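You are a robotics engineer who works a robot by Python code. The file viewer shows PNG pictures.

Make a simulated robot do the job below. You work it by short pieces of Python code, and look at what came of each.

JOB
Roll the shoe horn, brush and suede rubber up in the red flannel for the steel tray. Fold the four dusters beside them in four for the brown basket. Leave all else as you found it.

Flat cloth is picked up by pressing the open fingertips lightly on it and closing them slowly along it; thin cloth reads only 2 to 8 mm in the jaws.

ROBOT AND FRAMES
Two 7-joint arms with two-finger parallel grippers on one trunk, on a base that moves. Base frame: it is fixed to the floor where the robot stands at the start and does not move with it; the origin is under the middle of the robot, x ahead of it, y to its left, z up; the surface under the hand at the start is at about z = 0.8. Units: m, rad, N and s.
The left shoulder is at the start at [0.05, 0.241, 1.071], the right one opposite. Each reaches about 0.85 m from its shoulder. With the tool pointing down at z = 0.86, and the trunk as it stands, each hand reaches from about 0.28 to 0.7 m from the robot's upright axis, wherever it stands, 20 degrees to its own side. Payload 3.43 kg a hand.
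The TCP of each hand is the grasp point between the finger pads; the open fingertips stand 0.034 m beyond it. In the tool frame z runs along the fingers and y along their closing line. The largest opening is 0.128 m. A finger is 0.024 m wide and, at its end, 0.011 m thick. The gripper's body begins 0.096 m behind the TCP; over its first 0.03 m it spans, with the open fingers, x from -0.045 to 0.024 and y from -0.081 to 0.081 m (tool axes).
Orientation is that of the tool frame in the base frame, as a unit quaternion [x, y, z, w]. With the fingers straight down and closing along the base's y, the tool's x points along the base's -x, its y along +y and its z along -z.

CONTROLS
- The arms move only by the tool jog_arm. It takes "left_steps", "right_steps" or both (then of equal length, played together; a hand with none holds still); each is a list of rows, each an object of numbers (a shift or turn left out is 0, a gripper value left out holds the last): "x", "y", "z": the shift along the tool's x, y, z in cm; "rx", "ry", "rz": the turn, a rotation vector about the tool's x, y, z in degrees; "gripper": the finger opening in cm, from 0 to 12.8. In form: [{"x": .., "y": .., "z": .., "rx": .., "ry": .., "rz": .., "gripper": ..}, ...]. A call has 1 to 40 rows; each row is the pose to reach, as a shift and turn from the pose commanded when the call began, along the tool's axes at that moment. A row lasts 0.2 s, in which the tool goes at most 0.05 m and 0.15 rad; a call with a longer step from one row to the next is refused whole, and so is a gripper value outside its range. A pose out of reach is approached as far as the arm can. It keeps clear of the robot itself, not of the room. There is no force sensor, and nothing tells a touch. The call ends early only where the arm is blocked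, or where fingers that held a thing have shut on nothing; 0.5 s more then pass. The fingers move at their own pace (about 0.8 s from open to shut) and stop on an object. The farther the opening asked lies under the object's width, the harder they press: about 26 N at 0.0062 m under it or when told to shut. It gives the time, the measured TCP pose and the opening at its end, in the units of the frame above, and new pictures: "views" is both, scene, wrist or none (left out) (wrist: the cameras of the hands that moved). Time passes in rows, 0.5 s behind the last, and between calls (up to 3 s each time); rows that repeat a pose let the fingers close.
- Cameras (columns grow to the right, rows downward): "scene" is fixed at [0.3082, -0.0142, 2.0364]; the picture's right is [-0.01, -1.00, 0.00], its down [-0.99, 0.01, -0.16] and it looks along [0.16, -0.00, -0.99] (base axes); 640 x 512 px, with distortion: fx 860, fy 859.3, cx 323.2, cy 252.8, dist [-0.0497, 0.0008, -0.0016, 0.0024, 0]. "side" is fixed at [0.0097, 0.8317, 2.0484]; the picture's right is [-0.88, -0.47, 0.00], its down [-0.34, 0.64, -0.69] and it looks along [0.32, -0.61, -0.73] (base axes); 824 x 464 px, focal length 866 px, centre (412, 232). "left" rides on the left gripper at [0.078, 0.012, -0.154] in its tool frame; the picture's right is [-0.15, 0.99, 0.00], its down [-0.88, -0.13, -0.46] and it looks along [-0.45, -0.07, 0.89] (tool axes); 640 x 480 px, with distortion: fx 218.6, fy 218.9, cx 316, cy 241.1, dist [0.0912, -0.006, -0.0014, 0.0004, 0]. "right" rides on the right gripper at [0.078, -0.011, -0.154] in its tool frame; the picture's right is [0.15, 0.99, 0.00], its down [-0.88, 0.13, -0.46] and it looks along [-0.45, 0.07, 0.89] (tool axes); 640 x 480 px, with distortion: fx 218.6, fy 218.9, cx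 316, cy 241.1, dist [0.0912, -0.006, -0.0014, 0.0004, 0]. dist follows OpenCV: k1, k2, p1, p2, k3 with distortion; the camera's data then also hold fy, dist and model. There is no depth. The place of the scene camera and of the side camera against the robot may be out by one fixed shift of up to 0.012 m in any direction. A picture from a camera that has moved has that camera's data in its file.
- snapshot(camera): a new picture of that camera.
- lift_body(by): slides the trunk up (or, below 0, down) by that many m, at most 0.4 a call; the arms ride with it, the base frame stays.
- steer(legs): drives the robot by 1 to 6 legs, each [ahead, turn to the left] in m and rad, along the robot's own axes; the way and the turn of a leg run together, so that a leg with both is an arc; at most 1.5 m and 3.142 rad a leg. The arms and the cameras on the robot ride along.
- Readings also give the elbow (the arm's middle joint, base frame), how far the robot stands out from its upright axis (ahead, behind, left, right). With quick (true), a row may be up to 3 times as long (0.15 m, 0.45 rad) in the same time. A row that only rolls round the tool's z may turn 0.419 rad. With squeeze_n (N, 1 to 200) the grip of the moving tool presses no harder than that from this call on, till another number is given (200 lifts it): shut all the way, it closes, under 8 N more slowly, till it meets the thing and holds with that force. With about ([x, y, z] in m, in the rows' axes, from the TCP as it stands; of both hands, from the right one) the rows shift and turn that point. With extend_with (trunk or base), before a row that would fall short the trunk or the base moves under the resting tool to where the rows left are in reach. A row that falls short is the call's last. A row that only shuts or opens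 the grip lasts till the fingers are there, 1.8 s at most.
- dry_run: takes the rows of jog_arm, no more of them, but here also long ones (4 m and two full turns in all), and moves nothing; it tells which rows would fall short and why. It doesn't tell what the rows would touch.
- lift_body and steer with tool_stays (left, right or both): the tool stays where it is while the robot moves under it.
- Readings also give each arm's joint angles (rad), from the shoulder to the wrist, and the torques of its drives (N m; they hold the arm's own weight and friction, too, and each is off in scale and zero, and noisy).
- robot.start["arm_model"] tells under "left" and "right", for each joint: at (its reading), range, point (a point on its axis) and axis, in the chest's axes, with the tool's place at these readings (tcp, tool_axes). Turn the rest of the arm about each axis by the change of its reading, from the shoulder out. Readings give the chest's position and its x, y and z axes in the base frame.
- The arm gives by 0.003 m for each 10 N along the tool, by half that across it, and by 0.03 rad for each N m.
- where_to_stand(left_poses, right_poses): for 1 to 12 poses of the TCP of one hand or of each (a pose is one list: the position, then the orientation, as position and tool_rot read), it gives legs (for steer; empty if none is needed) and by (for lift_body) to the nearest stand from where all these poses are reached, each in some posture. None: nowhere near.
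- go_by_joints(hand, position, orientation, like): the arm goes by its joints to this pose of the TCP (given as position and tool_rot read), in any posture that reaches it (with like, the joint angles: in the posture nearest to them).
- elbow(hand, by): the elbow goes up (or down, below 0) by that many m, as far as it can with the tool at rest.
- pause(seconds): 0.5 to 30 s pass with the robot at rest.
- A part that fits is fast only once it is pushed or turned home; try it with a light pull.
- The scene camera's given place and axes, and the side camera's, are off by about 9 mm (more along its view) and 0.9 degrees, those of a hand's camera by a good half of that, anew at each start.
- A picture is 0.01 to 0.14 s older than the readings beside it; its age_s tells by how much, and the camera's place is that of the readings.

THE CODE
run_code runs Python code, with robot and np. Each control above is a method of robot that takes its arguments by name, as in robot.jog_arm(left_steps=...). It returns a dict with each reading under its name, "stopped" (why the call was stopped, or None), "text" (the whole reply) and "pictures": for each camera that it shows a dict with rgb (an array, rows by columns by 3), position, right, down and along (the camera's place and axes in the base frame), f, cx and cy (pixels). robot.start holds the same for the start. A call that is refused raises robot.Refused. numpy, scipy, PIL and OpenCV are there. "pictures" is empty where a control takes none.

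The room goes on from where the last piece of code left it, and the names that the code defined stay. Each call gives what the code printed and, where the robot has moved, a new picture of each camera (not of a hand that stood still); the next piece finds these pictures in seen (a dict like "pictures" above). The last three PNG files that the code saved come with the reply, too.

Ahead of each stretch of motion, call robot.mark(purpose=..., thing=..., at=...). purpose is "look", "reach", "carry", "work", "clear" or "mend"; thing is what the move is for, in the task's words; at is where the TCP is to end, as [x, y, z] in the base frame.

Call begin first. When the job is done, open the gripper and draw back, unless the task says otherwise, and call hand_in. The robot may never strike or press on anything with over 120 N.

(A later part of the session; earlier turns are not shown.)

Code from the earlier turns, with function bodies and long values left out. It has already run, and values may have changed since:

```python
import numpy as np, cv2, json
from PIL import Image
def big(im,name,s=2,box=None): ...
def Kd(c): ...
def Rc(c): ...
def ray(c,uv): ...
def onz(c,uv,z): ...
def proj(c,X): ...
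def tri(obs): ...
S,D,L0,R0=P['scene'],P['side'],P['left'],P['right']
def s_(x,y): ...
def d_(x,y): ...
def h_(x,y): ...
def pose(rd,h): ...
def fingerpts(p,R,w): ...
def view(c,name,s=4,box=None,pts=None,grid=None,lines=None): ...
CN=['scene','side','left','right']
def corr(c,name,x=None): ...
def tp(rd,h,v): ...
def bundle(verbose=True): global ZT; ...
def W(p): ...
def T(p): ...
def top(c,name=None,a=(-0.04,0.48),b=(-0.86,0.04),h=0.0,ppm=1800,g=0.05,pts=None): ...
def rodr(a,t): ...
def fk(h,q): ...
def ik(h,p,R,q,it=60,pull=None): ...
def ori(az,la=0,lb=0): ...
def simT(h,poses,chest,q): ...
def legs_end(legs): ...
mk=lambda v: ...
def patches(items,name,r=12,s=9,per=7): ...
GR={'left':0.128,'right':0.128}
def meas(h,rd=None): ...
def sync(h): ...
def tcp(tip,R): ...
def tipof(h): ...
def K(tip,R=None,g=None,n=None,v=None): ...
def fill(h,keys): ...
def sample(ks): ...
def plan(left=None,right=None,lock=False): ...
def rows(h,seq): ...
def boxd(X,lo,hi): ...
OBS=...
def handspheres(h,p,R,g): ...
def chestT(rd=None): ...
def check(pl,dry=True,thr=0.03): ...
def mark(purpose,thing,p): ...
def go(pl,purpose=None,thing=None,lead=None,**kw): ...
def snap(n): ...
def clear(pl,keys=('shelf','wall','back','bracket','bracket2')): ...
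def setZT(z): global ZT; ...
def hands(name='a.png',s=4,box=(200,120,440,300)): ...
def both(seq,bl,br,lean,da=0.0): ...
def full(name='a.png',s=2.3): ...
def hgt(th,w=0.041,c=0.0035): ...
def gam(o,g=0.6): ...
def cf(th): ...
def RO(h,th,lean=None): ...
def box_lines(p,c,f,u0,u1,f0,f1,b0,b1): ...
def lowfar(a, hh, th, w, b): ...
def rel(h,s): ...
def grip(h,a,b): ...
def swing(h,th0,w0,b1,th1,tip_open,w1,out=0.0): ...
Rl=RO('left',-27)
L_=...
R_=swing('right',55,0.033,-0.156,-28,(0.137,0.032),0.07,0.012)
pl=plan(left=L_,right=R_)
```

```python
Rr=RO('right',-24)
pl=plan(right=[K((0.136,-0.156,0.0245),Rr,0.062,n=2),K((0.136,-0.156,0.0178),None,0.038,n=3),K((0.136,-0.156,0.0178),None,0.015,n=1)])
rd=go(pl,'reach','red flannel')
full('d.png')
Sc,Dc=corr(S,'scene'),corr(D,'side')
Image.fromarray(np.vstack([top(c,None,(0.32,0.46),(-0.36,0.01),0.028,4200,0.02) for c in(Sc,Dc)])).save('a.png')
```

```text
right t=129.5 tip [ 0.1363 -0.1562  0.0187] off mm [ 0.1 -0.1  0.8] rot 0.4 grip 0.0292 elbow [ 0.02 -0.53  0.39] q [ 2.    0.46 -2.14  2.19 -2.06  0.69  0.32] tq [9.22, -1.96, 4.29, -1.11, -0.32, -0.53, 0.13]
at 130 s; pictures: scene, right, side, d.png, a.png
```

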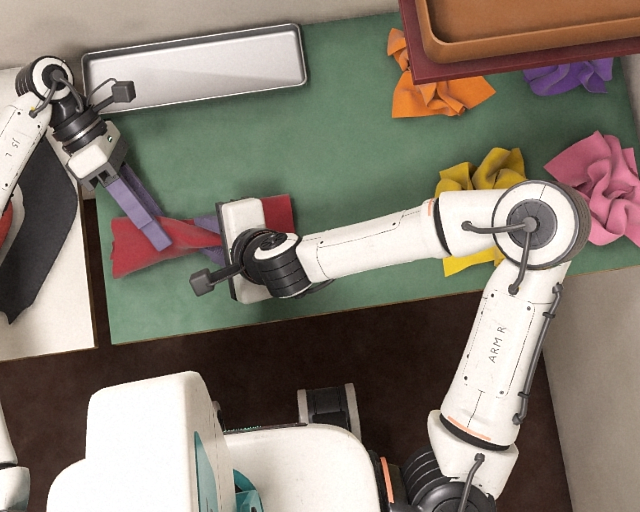

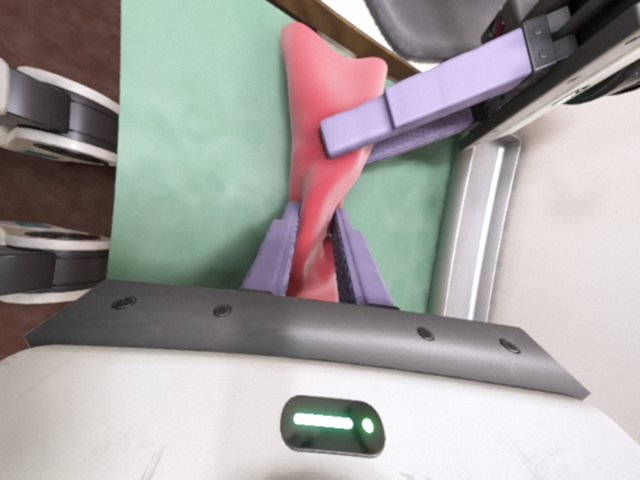

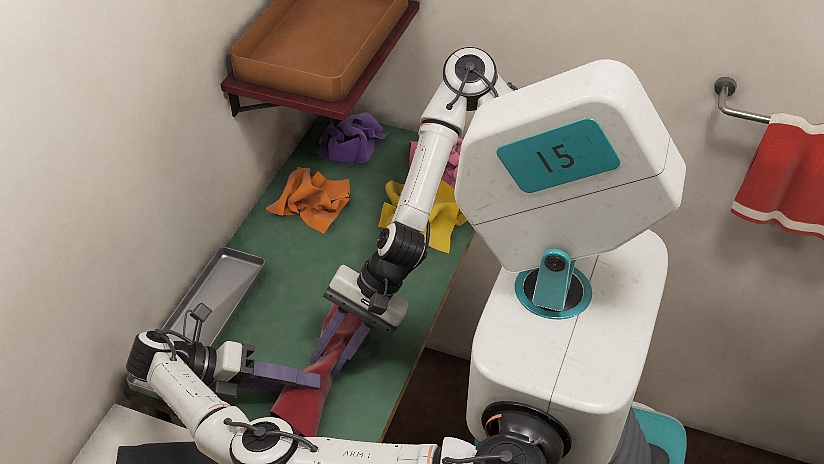

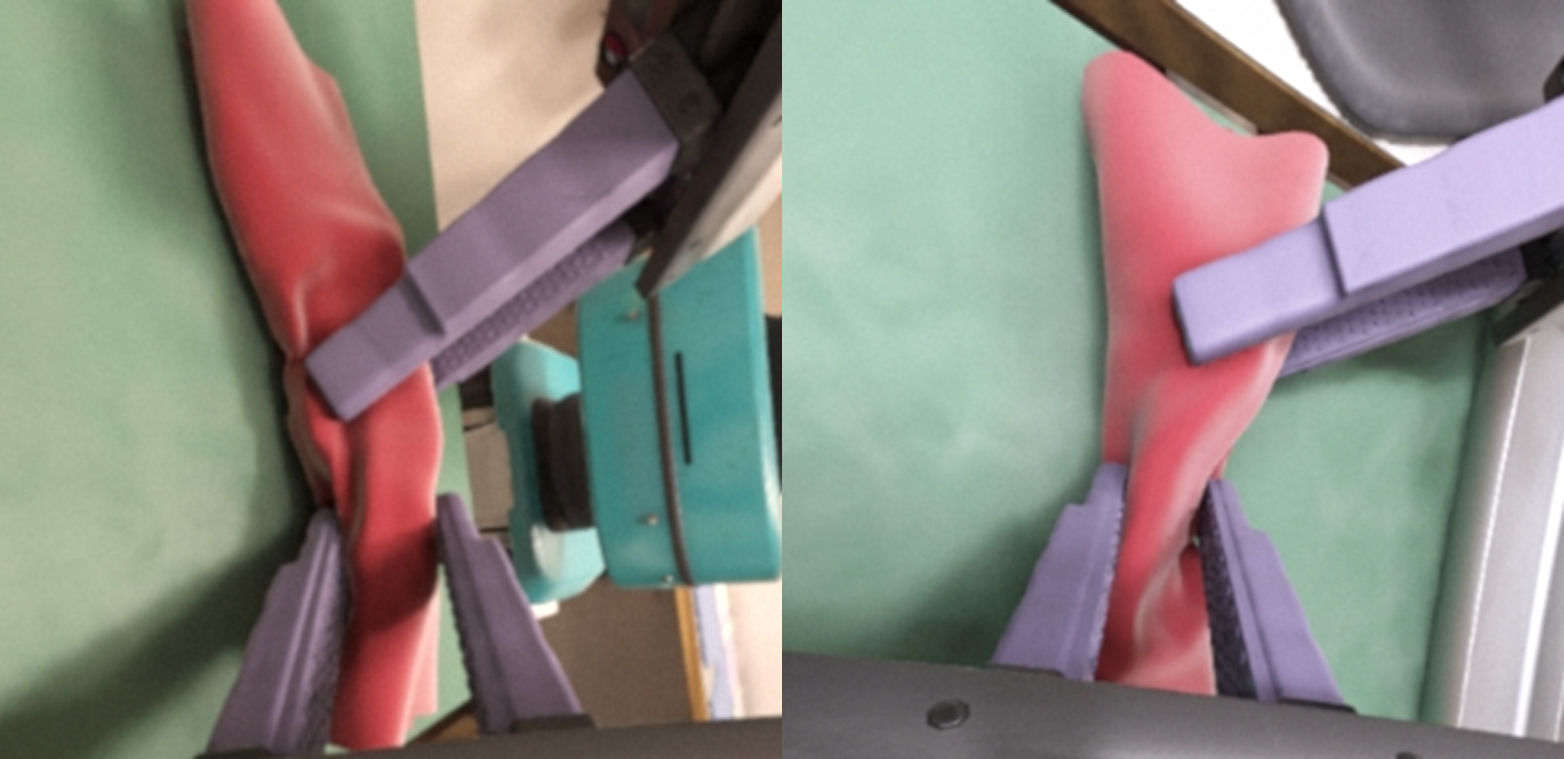

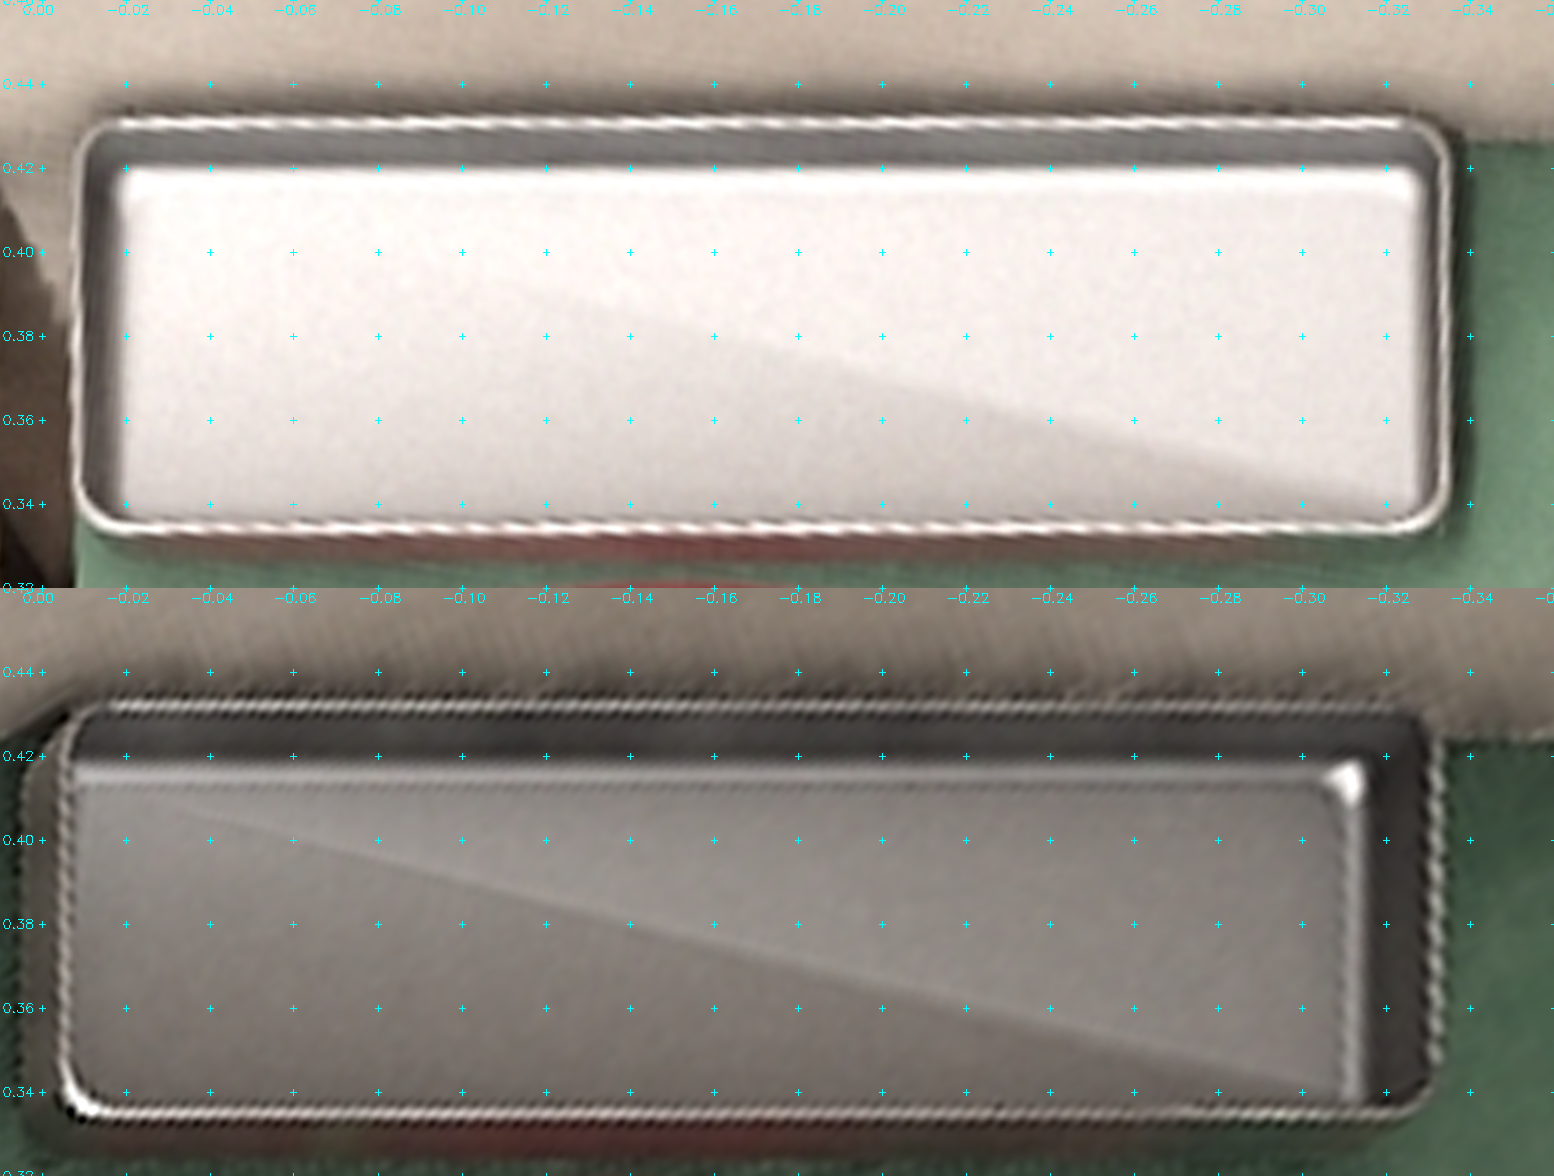

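```python
OBS['tray']=([0.333,-0.335,0],[0.433,-0.006,0.032])
GR['left']=0.0345
p=tipof('left'); c,f=cf(56)
pl=plan(left=[K(p-0.007*c,None,0.05,n=2),K(p+[0.028,0.016,0.012],RO('left',42),0.06,n=3),K(p+[0.03,0.03,0.045],RO('left',14),0.07,n=4),K((0.135,-0.07,0.085),RO('left',-8),0.07,n=3)])
check(pl,dry=False)
rd=go(pl,'clear','red flannel')
full('d.png')
top(snap('scene'),'b.png',(0.05,0.28),(-0.34,0.02),0.025,4000,0.02);
```

```text
left 12 rows; ikerr 0.000 lim 0.11 (6, 0) q [ 1.87  0.93 -1.74  2.08 -1.32  1.09 -0.47] near: {'table': (0.023, 1, 'hand27')}
hands apart 0.075 at row 0
STOPPED time: 132.3
left_position: [0.5655, 0.2498, 0.908]
left_tool_rot: [0.746, -0.624, 0.108, 0.206]
left_grip_width: 0.0699
left_joint angles: [1.773, 0.745, -1.716, 1.66, -1.018, 1.307, -0.667]
left_joint torques: [12.77, -0.73, 7.03, -2.03, 0.58, -0.17, -0.1]
left_elbow: [0.362, 0.552, 1.121]
right_position: [0.5388, 0.1344, 0.8471]
right_tool_rot: [0.593, 0.75, 0.291, -0.025]
right_grip_width: 0.0147
right_joint angles: [2.005, 0.457, -2.135, 2.196, -2.056, 0.695, 0.316]
right_joint torques: [10.72, -1.75, 4.11, -2.34, -0.45, -0.04, 0.08]
right_elbow: [0.483, -0.239, 1.186]
left joints allow a turn about the tool's z of: [2.443, -4.014]
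trunk travel left (down, up): [-0.247, 0.154]
robot x, y, heading: [0.1265, 0.0826, 0.121]
stands out: [0.54, 0.28, 0.5, 0.43]
chest position: [0.1288, 0.0844, 1.0756]
chest axes: [[0.993, 0.1178, 0.0001], [-0.1178, 0.993, 0.0], [-0.0001, 0.0, 1.0]]
stopped in row 10 (right hand): the held thing left the tool; the commanded pose is now the measured one
Traceback (most recent call last):
  File "code57", line 7, in <module>
    rd=go(pl,'clear','red flannel')
  File "code10", line 106, in go
    raise RuntimeError('stopped')
RuntimeError: stopped
at 132 s; pictures: scene, right, left, side
```

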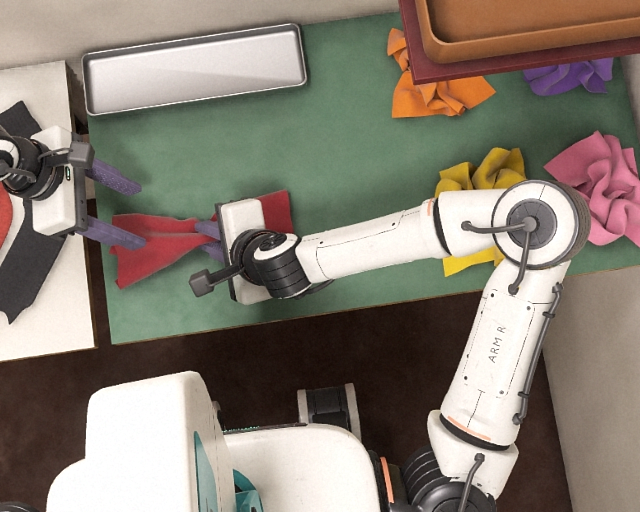

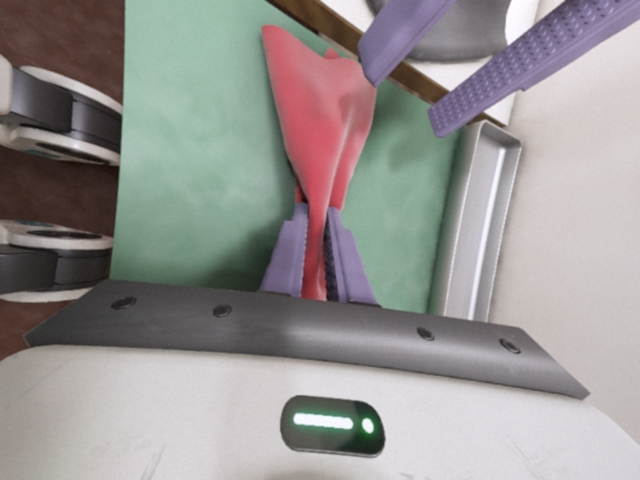

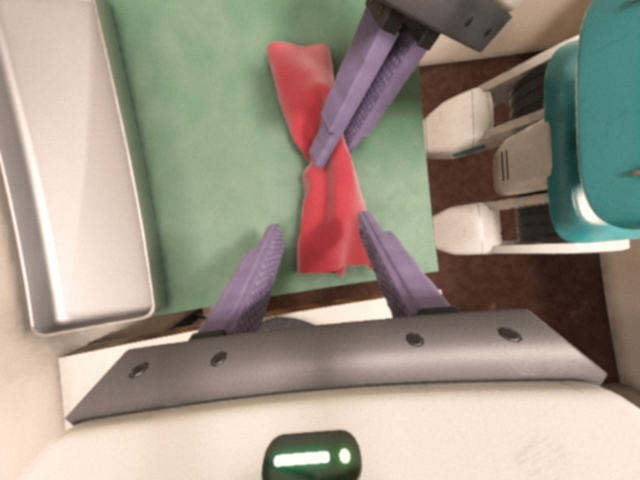

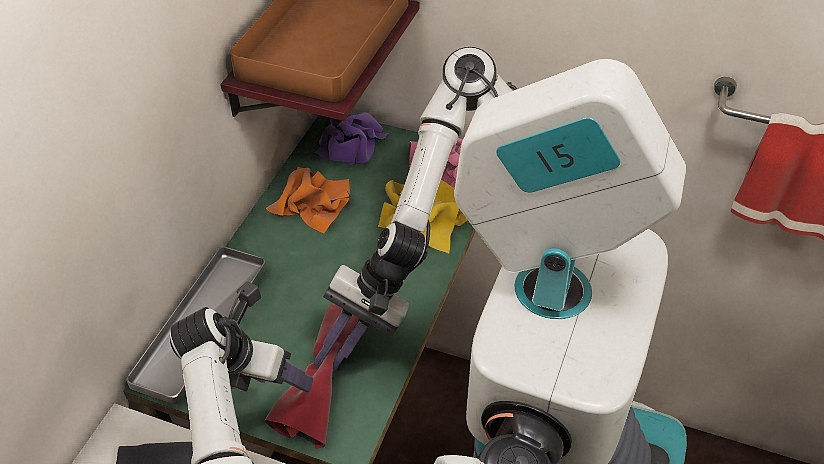

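```python
sync('right');GR['left']=0.07
cs,cd,cl,cr=[snap(n) for n in CN]
top(cs,'b.png',(0.04,0.22),(-0.32,0.01),0.015,4800,0.02)
view(cd,'a.png',9,(250,330,370,460))
Image.fromarray(np.hstack([view(cl,None,4,(240,20,420,300)),view(cr,None,4,(230,10,410,290))])).save('c.png')
print(tipof('left'),tipof('right'))
```

```text
[ 0.1594 -0.0737  0.078 ] [ 0.135  -0.1556  0.0192]
at 136 s; pictures: b.png, a.png, c.png
```

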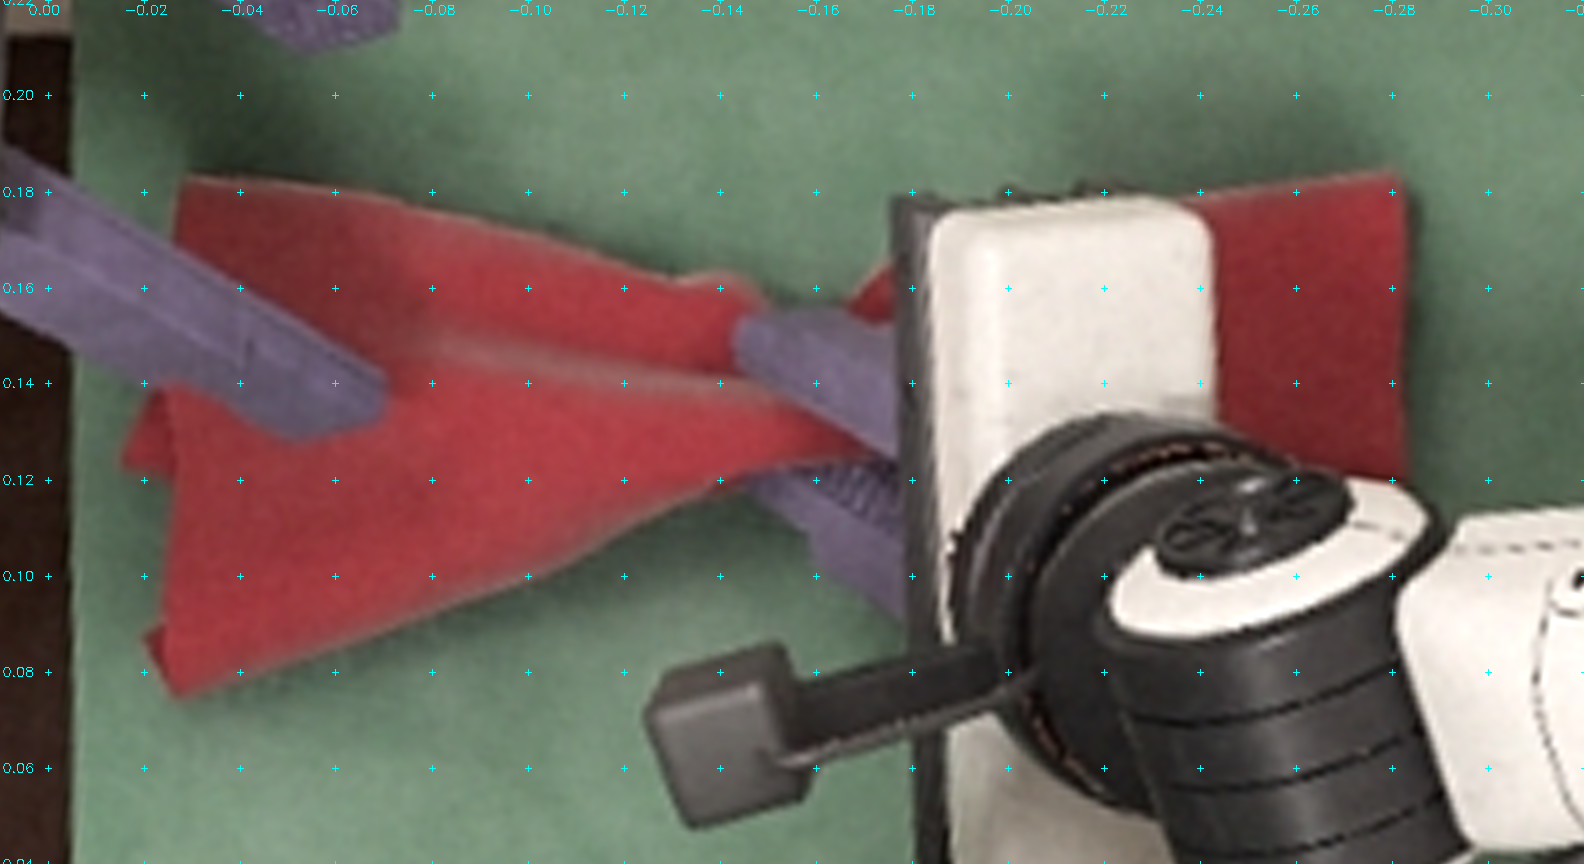

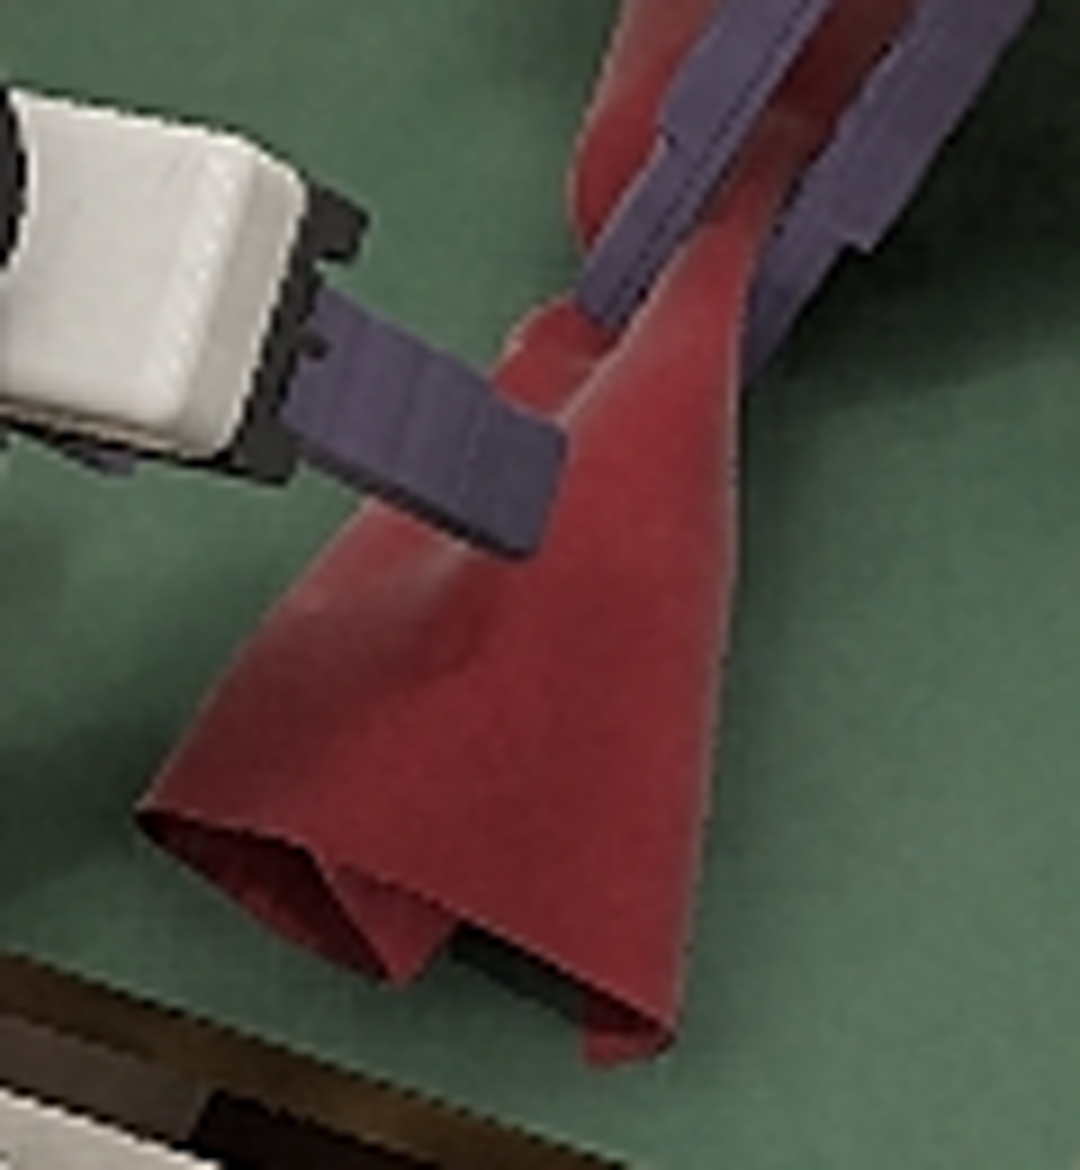

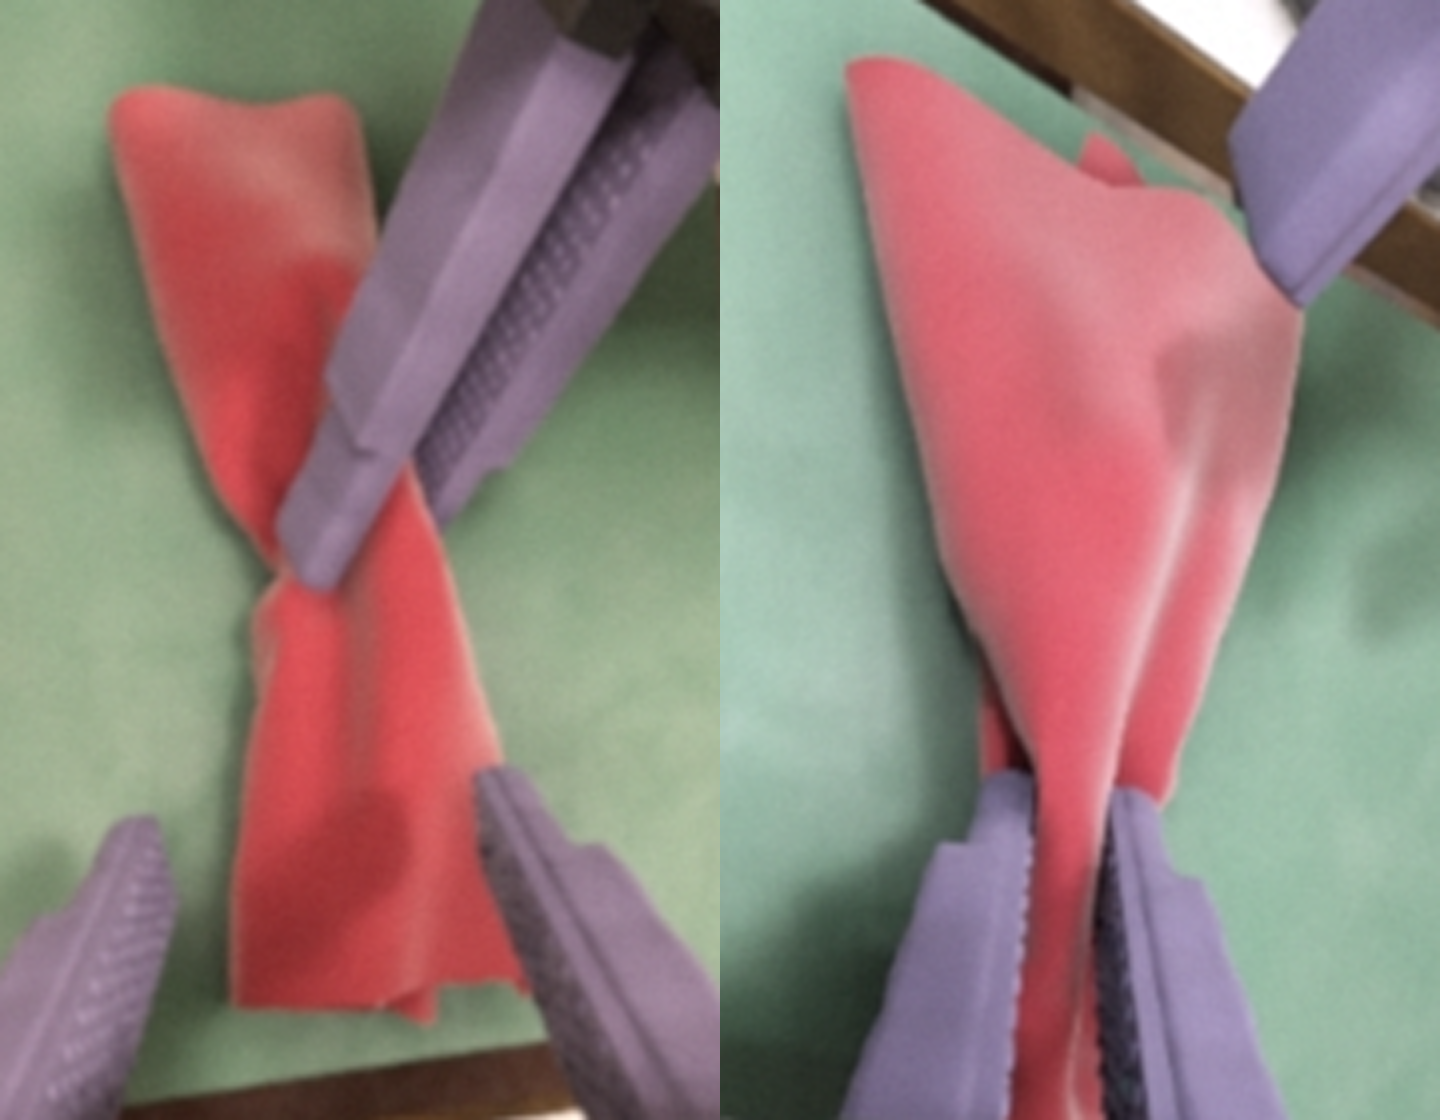

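```python
GR['right']=0.015
pl=plan(right=[K((0.122,-0.156,0.0215),None,0.015,n=2),K((0.100,-0.156,0.0195),RO('right',-20),0.015,n=3),K((0.096,-0.162,0.034),RO('right',-16),0.03,n=2),K((0.125,-0.215,0.075),RO('right',-8),0.06,n=4)],
        left=[K((0.135,-0.085,0.078),RO('left',-8),0.06,n=8)])
check(pl,dry=False)
rd=go(pl,'mend','red flannel','right')
cs,cd,cl,cr=[snap(n) for n in CN]
top(cs,'b.png',(0.04,0.22),(-0.32,0.01),0.015,4800,0.02)
Image.fromarray(np.hstack([view(cl,None,4,(230,20,420,300)),view(cr,None,4,(220,20,410,300))])).save('c.png')
view(cd,'a.png',7,(240,290,410,460));
```

```text
left 11 rows; ikerr 0.000 lim 0.43 (4, 7) q [ 1.86  0.89 -1.76  2.08 -1.35  1.06 -0.42] near: {}
right 11 rows; ikerr 0.000 lim 0.25 (4, 4) q [ 2.12  0.69 -2.06  2.07 -1.21  0.82 -0.42] near: {}
hands apart 0.071 at row 7
left t=138.3 tip [ 0.1352 -0.0851  0.0778] off mm [ 0.3 -0.1 -0.1] rot 0.2 grip 0.061 elbow [-0.03  0.3   0.33] q [ 1.85  0.88 -1.74  2.08 -1.35  1.07 -0.42] tq [10.9, -1.13, 6.7, -1.57, 0.06, -0.46, -0.04]
right t=138.3 tip [ 0.1251 -0.2151  0.0749] off mm [ 0.2 -0.1 -0.1] rot 0.2 grip 0.0605 elbow [-0.03 -0.59  0.39] q [ 2.1   0.7  -2.04  2.06 -1.22  0.84 -0.41] tq [10.11, -2.59, 4.99, -3.14, -0.02, -0.35, 0.14]
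at 138 s; pictures: scene, right, left, side, b.png, c.png, a.png
```

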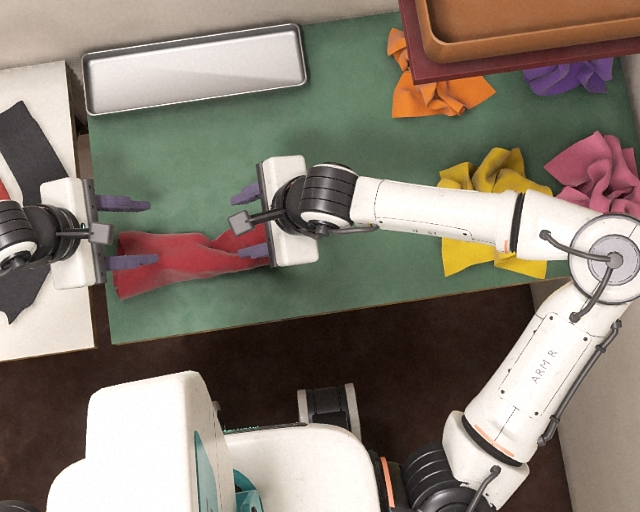

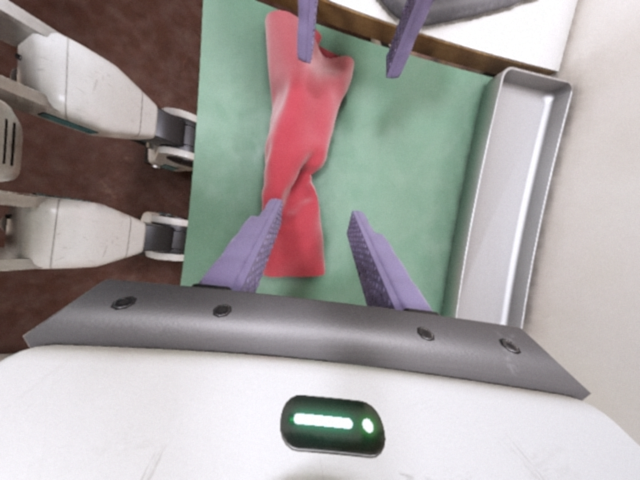

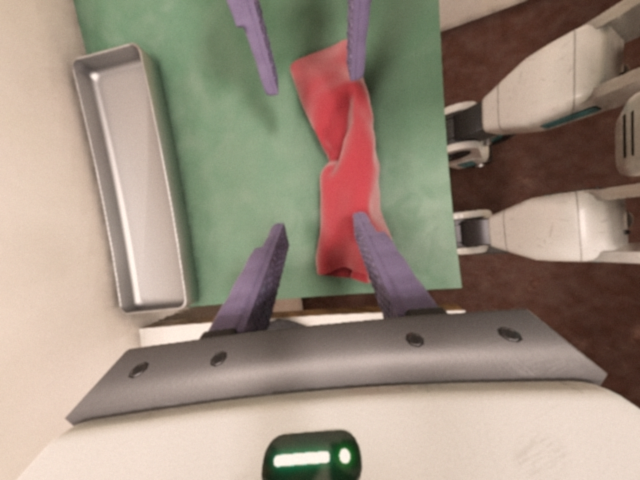

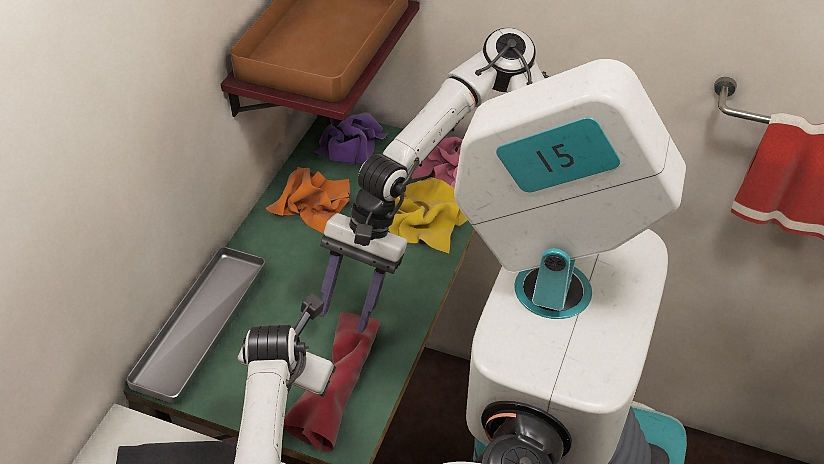

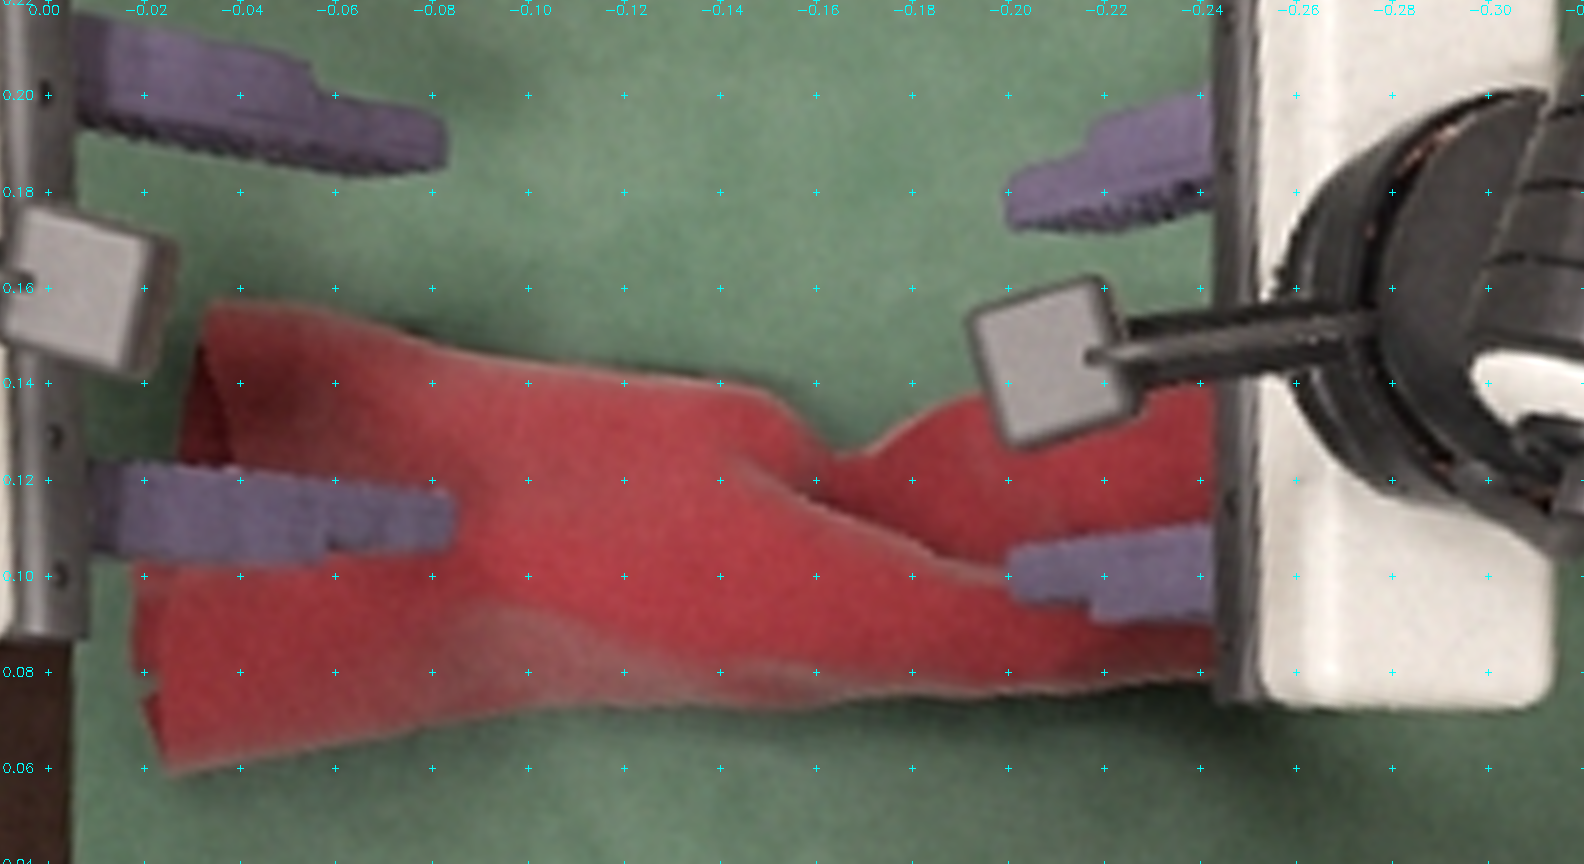

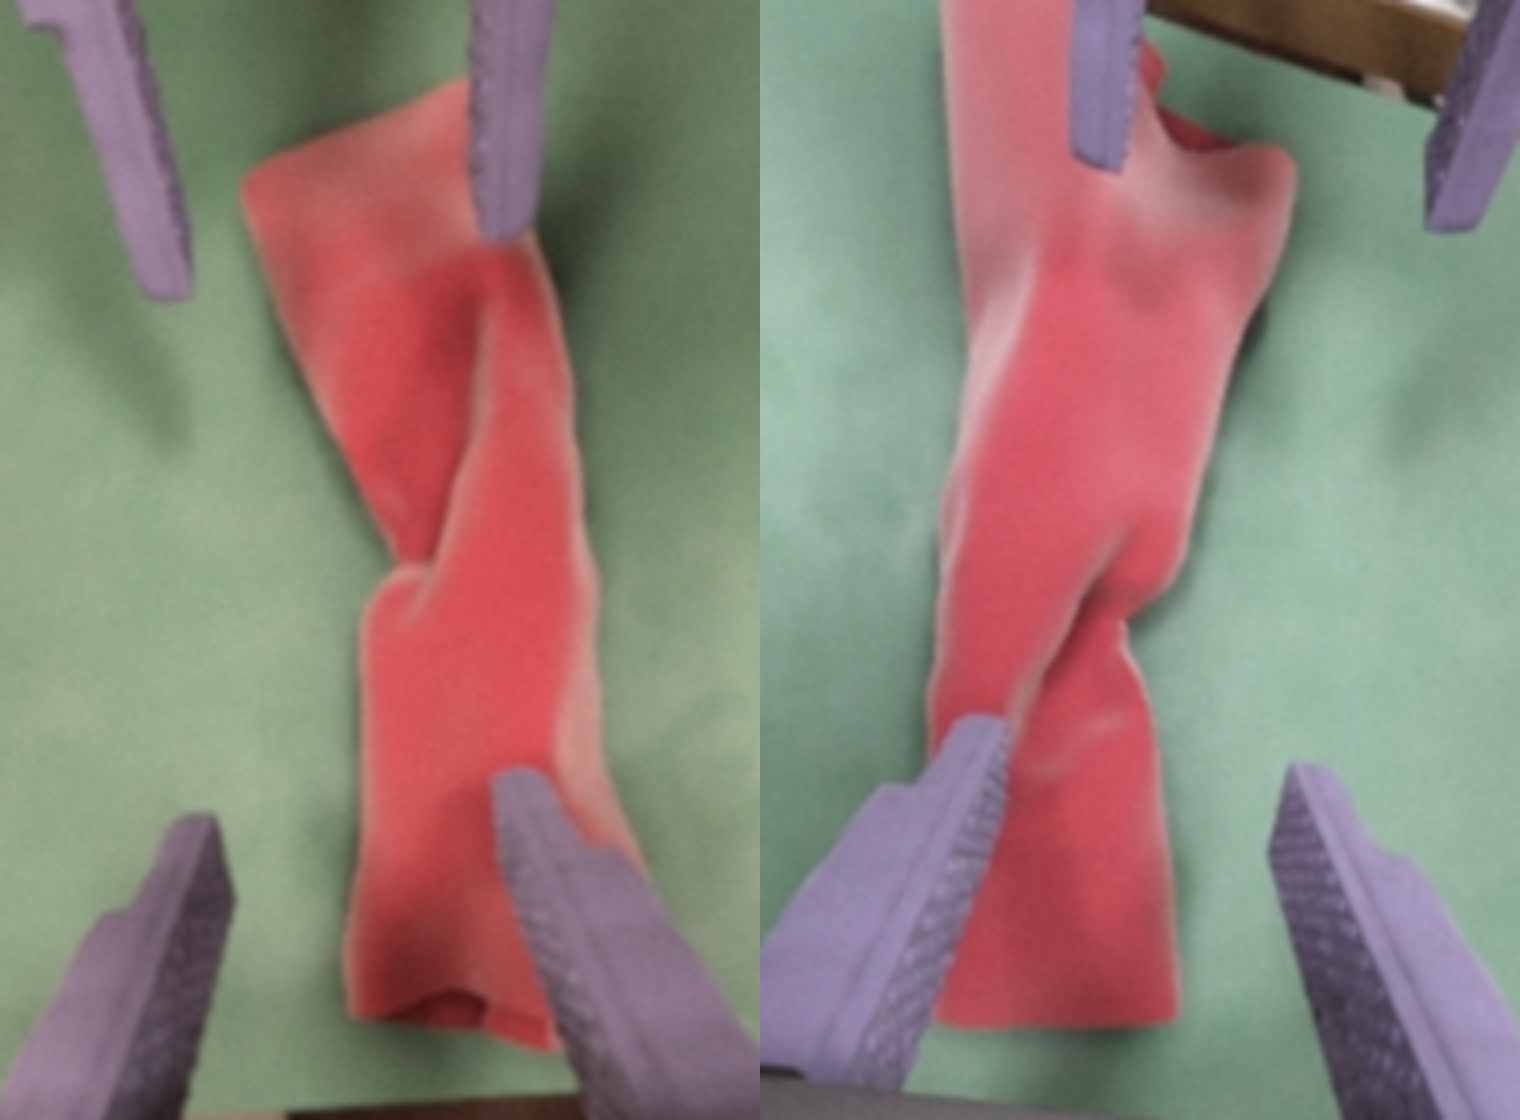

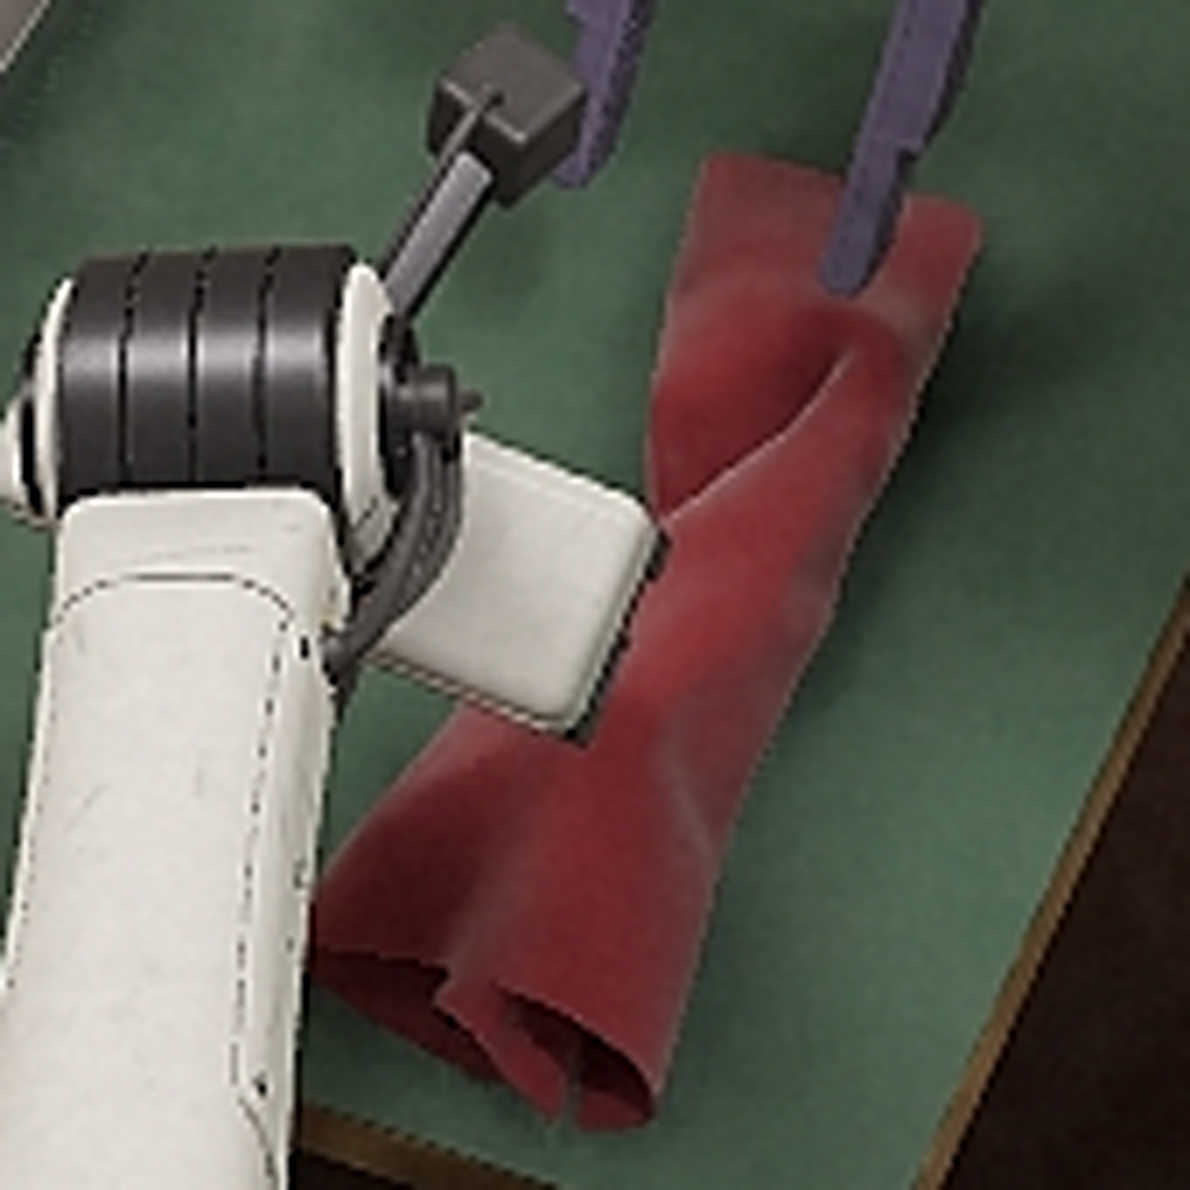

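```python
LEAN=19; BL,BR=-0.092,-0.210
def grip(h,a,b,w):
    R=RO(h,-3); return [K((a,b,0.045),R,w,n=3),K((a,b,0.0078),n=3)]
pl=plan(left=grip('left',0.108,BL,0.096),right=grip('right',0.107,BR,0.082),lock=True)
check(pl,dry=False)
rd=go(pl,'mend','red flannel')
pl=plan(left=[K((0.112,BL,0.0066),None,0.04,n=5),K((0.112,BL,0.0066),None,0.0,n=1)],right=[K((0.110,BR,0.0064),None,0.036,n=5),K((0.110,BR,0.0064),None,0.0,n=1)])
rd=go(pl,'mend','red flannel')
cs,cd,cl,cr=[snap(n) for n in CN]
full('d.png')
view(cd,'a.png',7,(240,290,410,460));
```

```text
left 6 rows; ikerr 0.000 lim 0.41 (4, 1) q [ 1.77  0.77 -1.85  2.09 -1.47  1.05 -0.28] near: {}
right 6 rows; ikerr 0.000 lim 0.44 (3, 5) q [ 2.02  0.55 -2.12  2.03 -1.29  0.81 -0.3 ] near: {}
hands apart 0.038 at row 2
left t=140.0 tip [ 0.1074 -0.0923  0.0075] off mm [-0.5 -0.4 -0.3] rot 0.2 grip 0.0961 elbow [-0.    0.27  0.32] q [ 1.78  0.77 -1.86  2.09 -1.47  1.04 -0.28] tq [11.52, -0.15, 6.37, -1.2, 0.06, -0.38, -0.04]
right t=140.0 tip [ 0.1072 -0.21    0.0072] off mm [ 0.2 -0.1 -0.6] rot 0.2 grip 0.0817 elbow [ 0.   -0.56  0.38] q [ 2.02  0.55 -2.13  2.03 -1.3   0.8  -0.3 ] tq [11.61, -1.41, 4.64, -2.19, -0.23, -0.39, 0.18]
left t=150.4 tip [ 0.1119 -0.0919  0.0066] off mm [-0.   0.1 -0. ] rot 0.2 grip 0.0306 elbow [0.   0.27 0.32] q [ 1.77  0.77 -1.85  2.07 -1.46  1.04 -0.3 ] tq [10.35, -0.42, 5.52, -0.71, 0.39, 0.0, -0.11]
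right t=150.4 tip [ 0.1098 -0.2104  0.0065] off mm [-0.1 -0.5  0.1] rot 0.3 grip 0.0258 elbow [ 0.   -0.56  0.38] q [ 2.01  0.55 -2.12  2.02 -1.28  0.81 -0.32] tq [11.4, -1.25, 4.31, -2.71, -0.43, -0.36, 0.3]
at 151 s; pictures: scene, right, left, side, d.png, a.png
```

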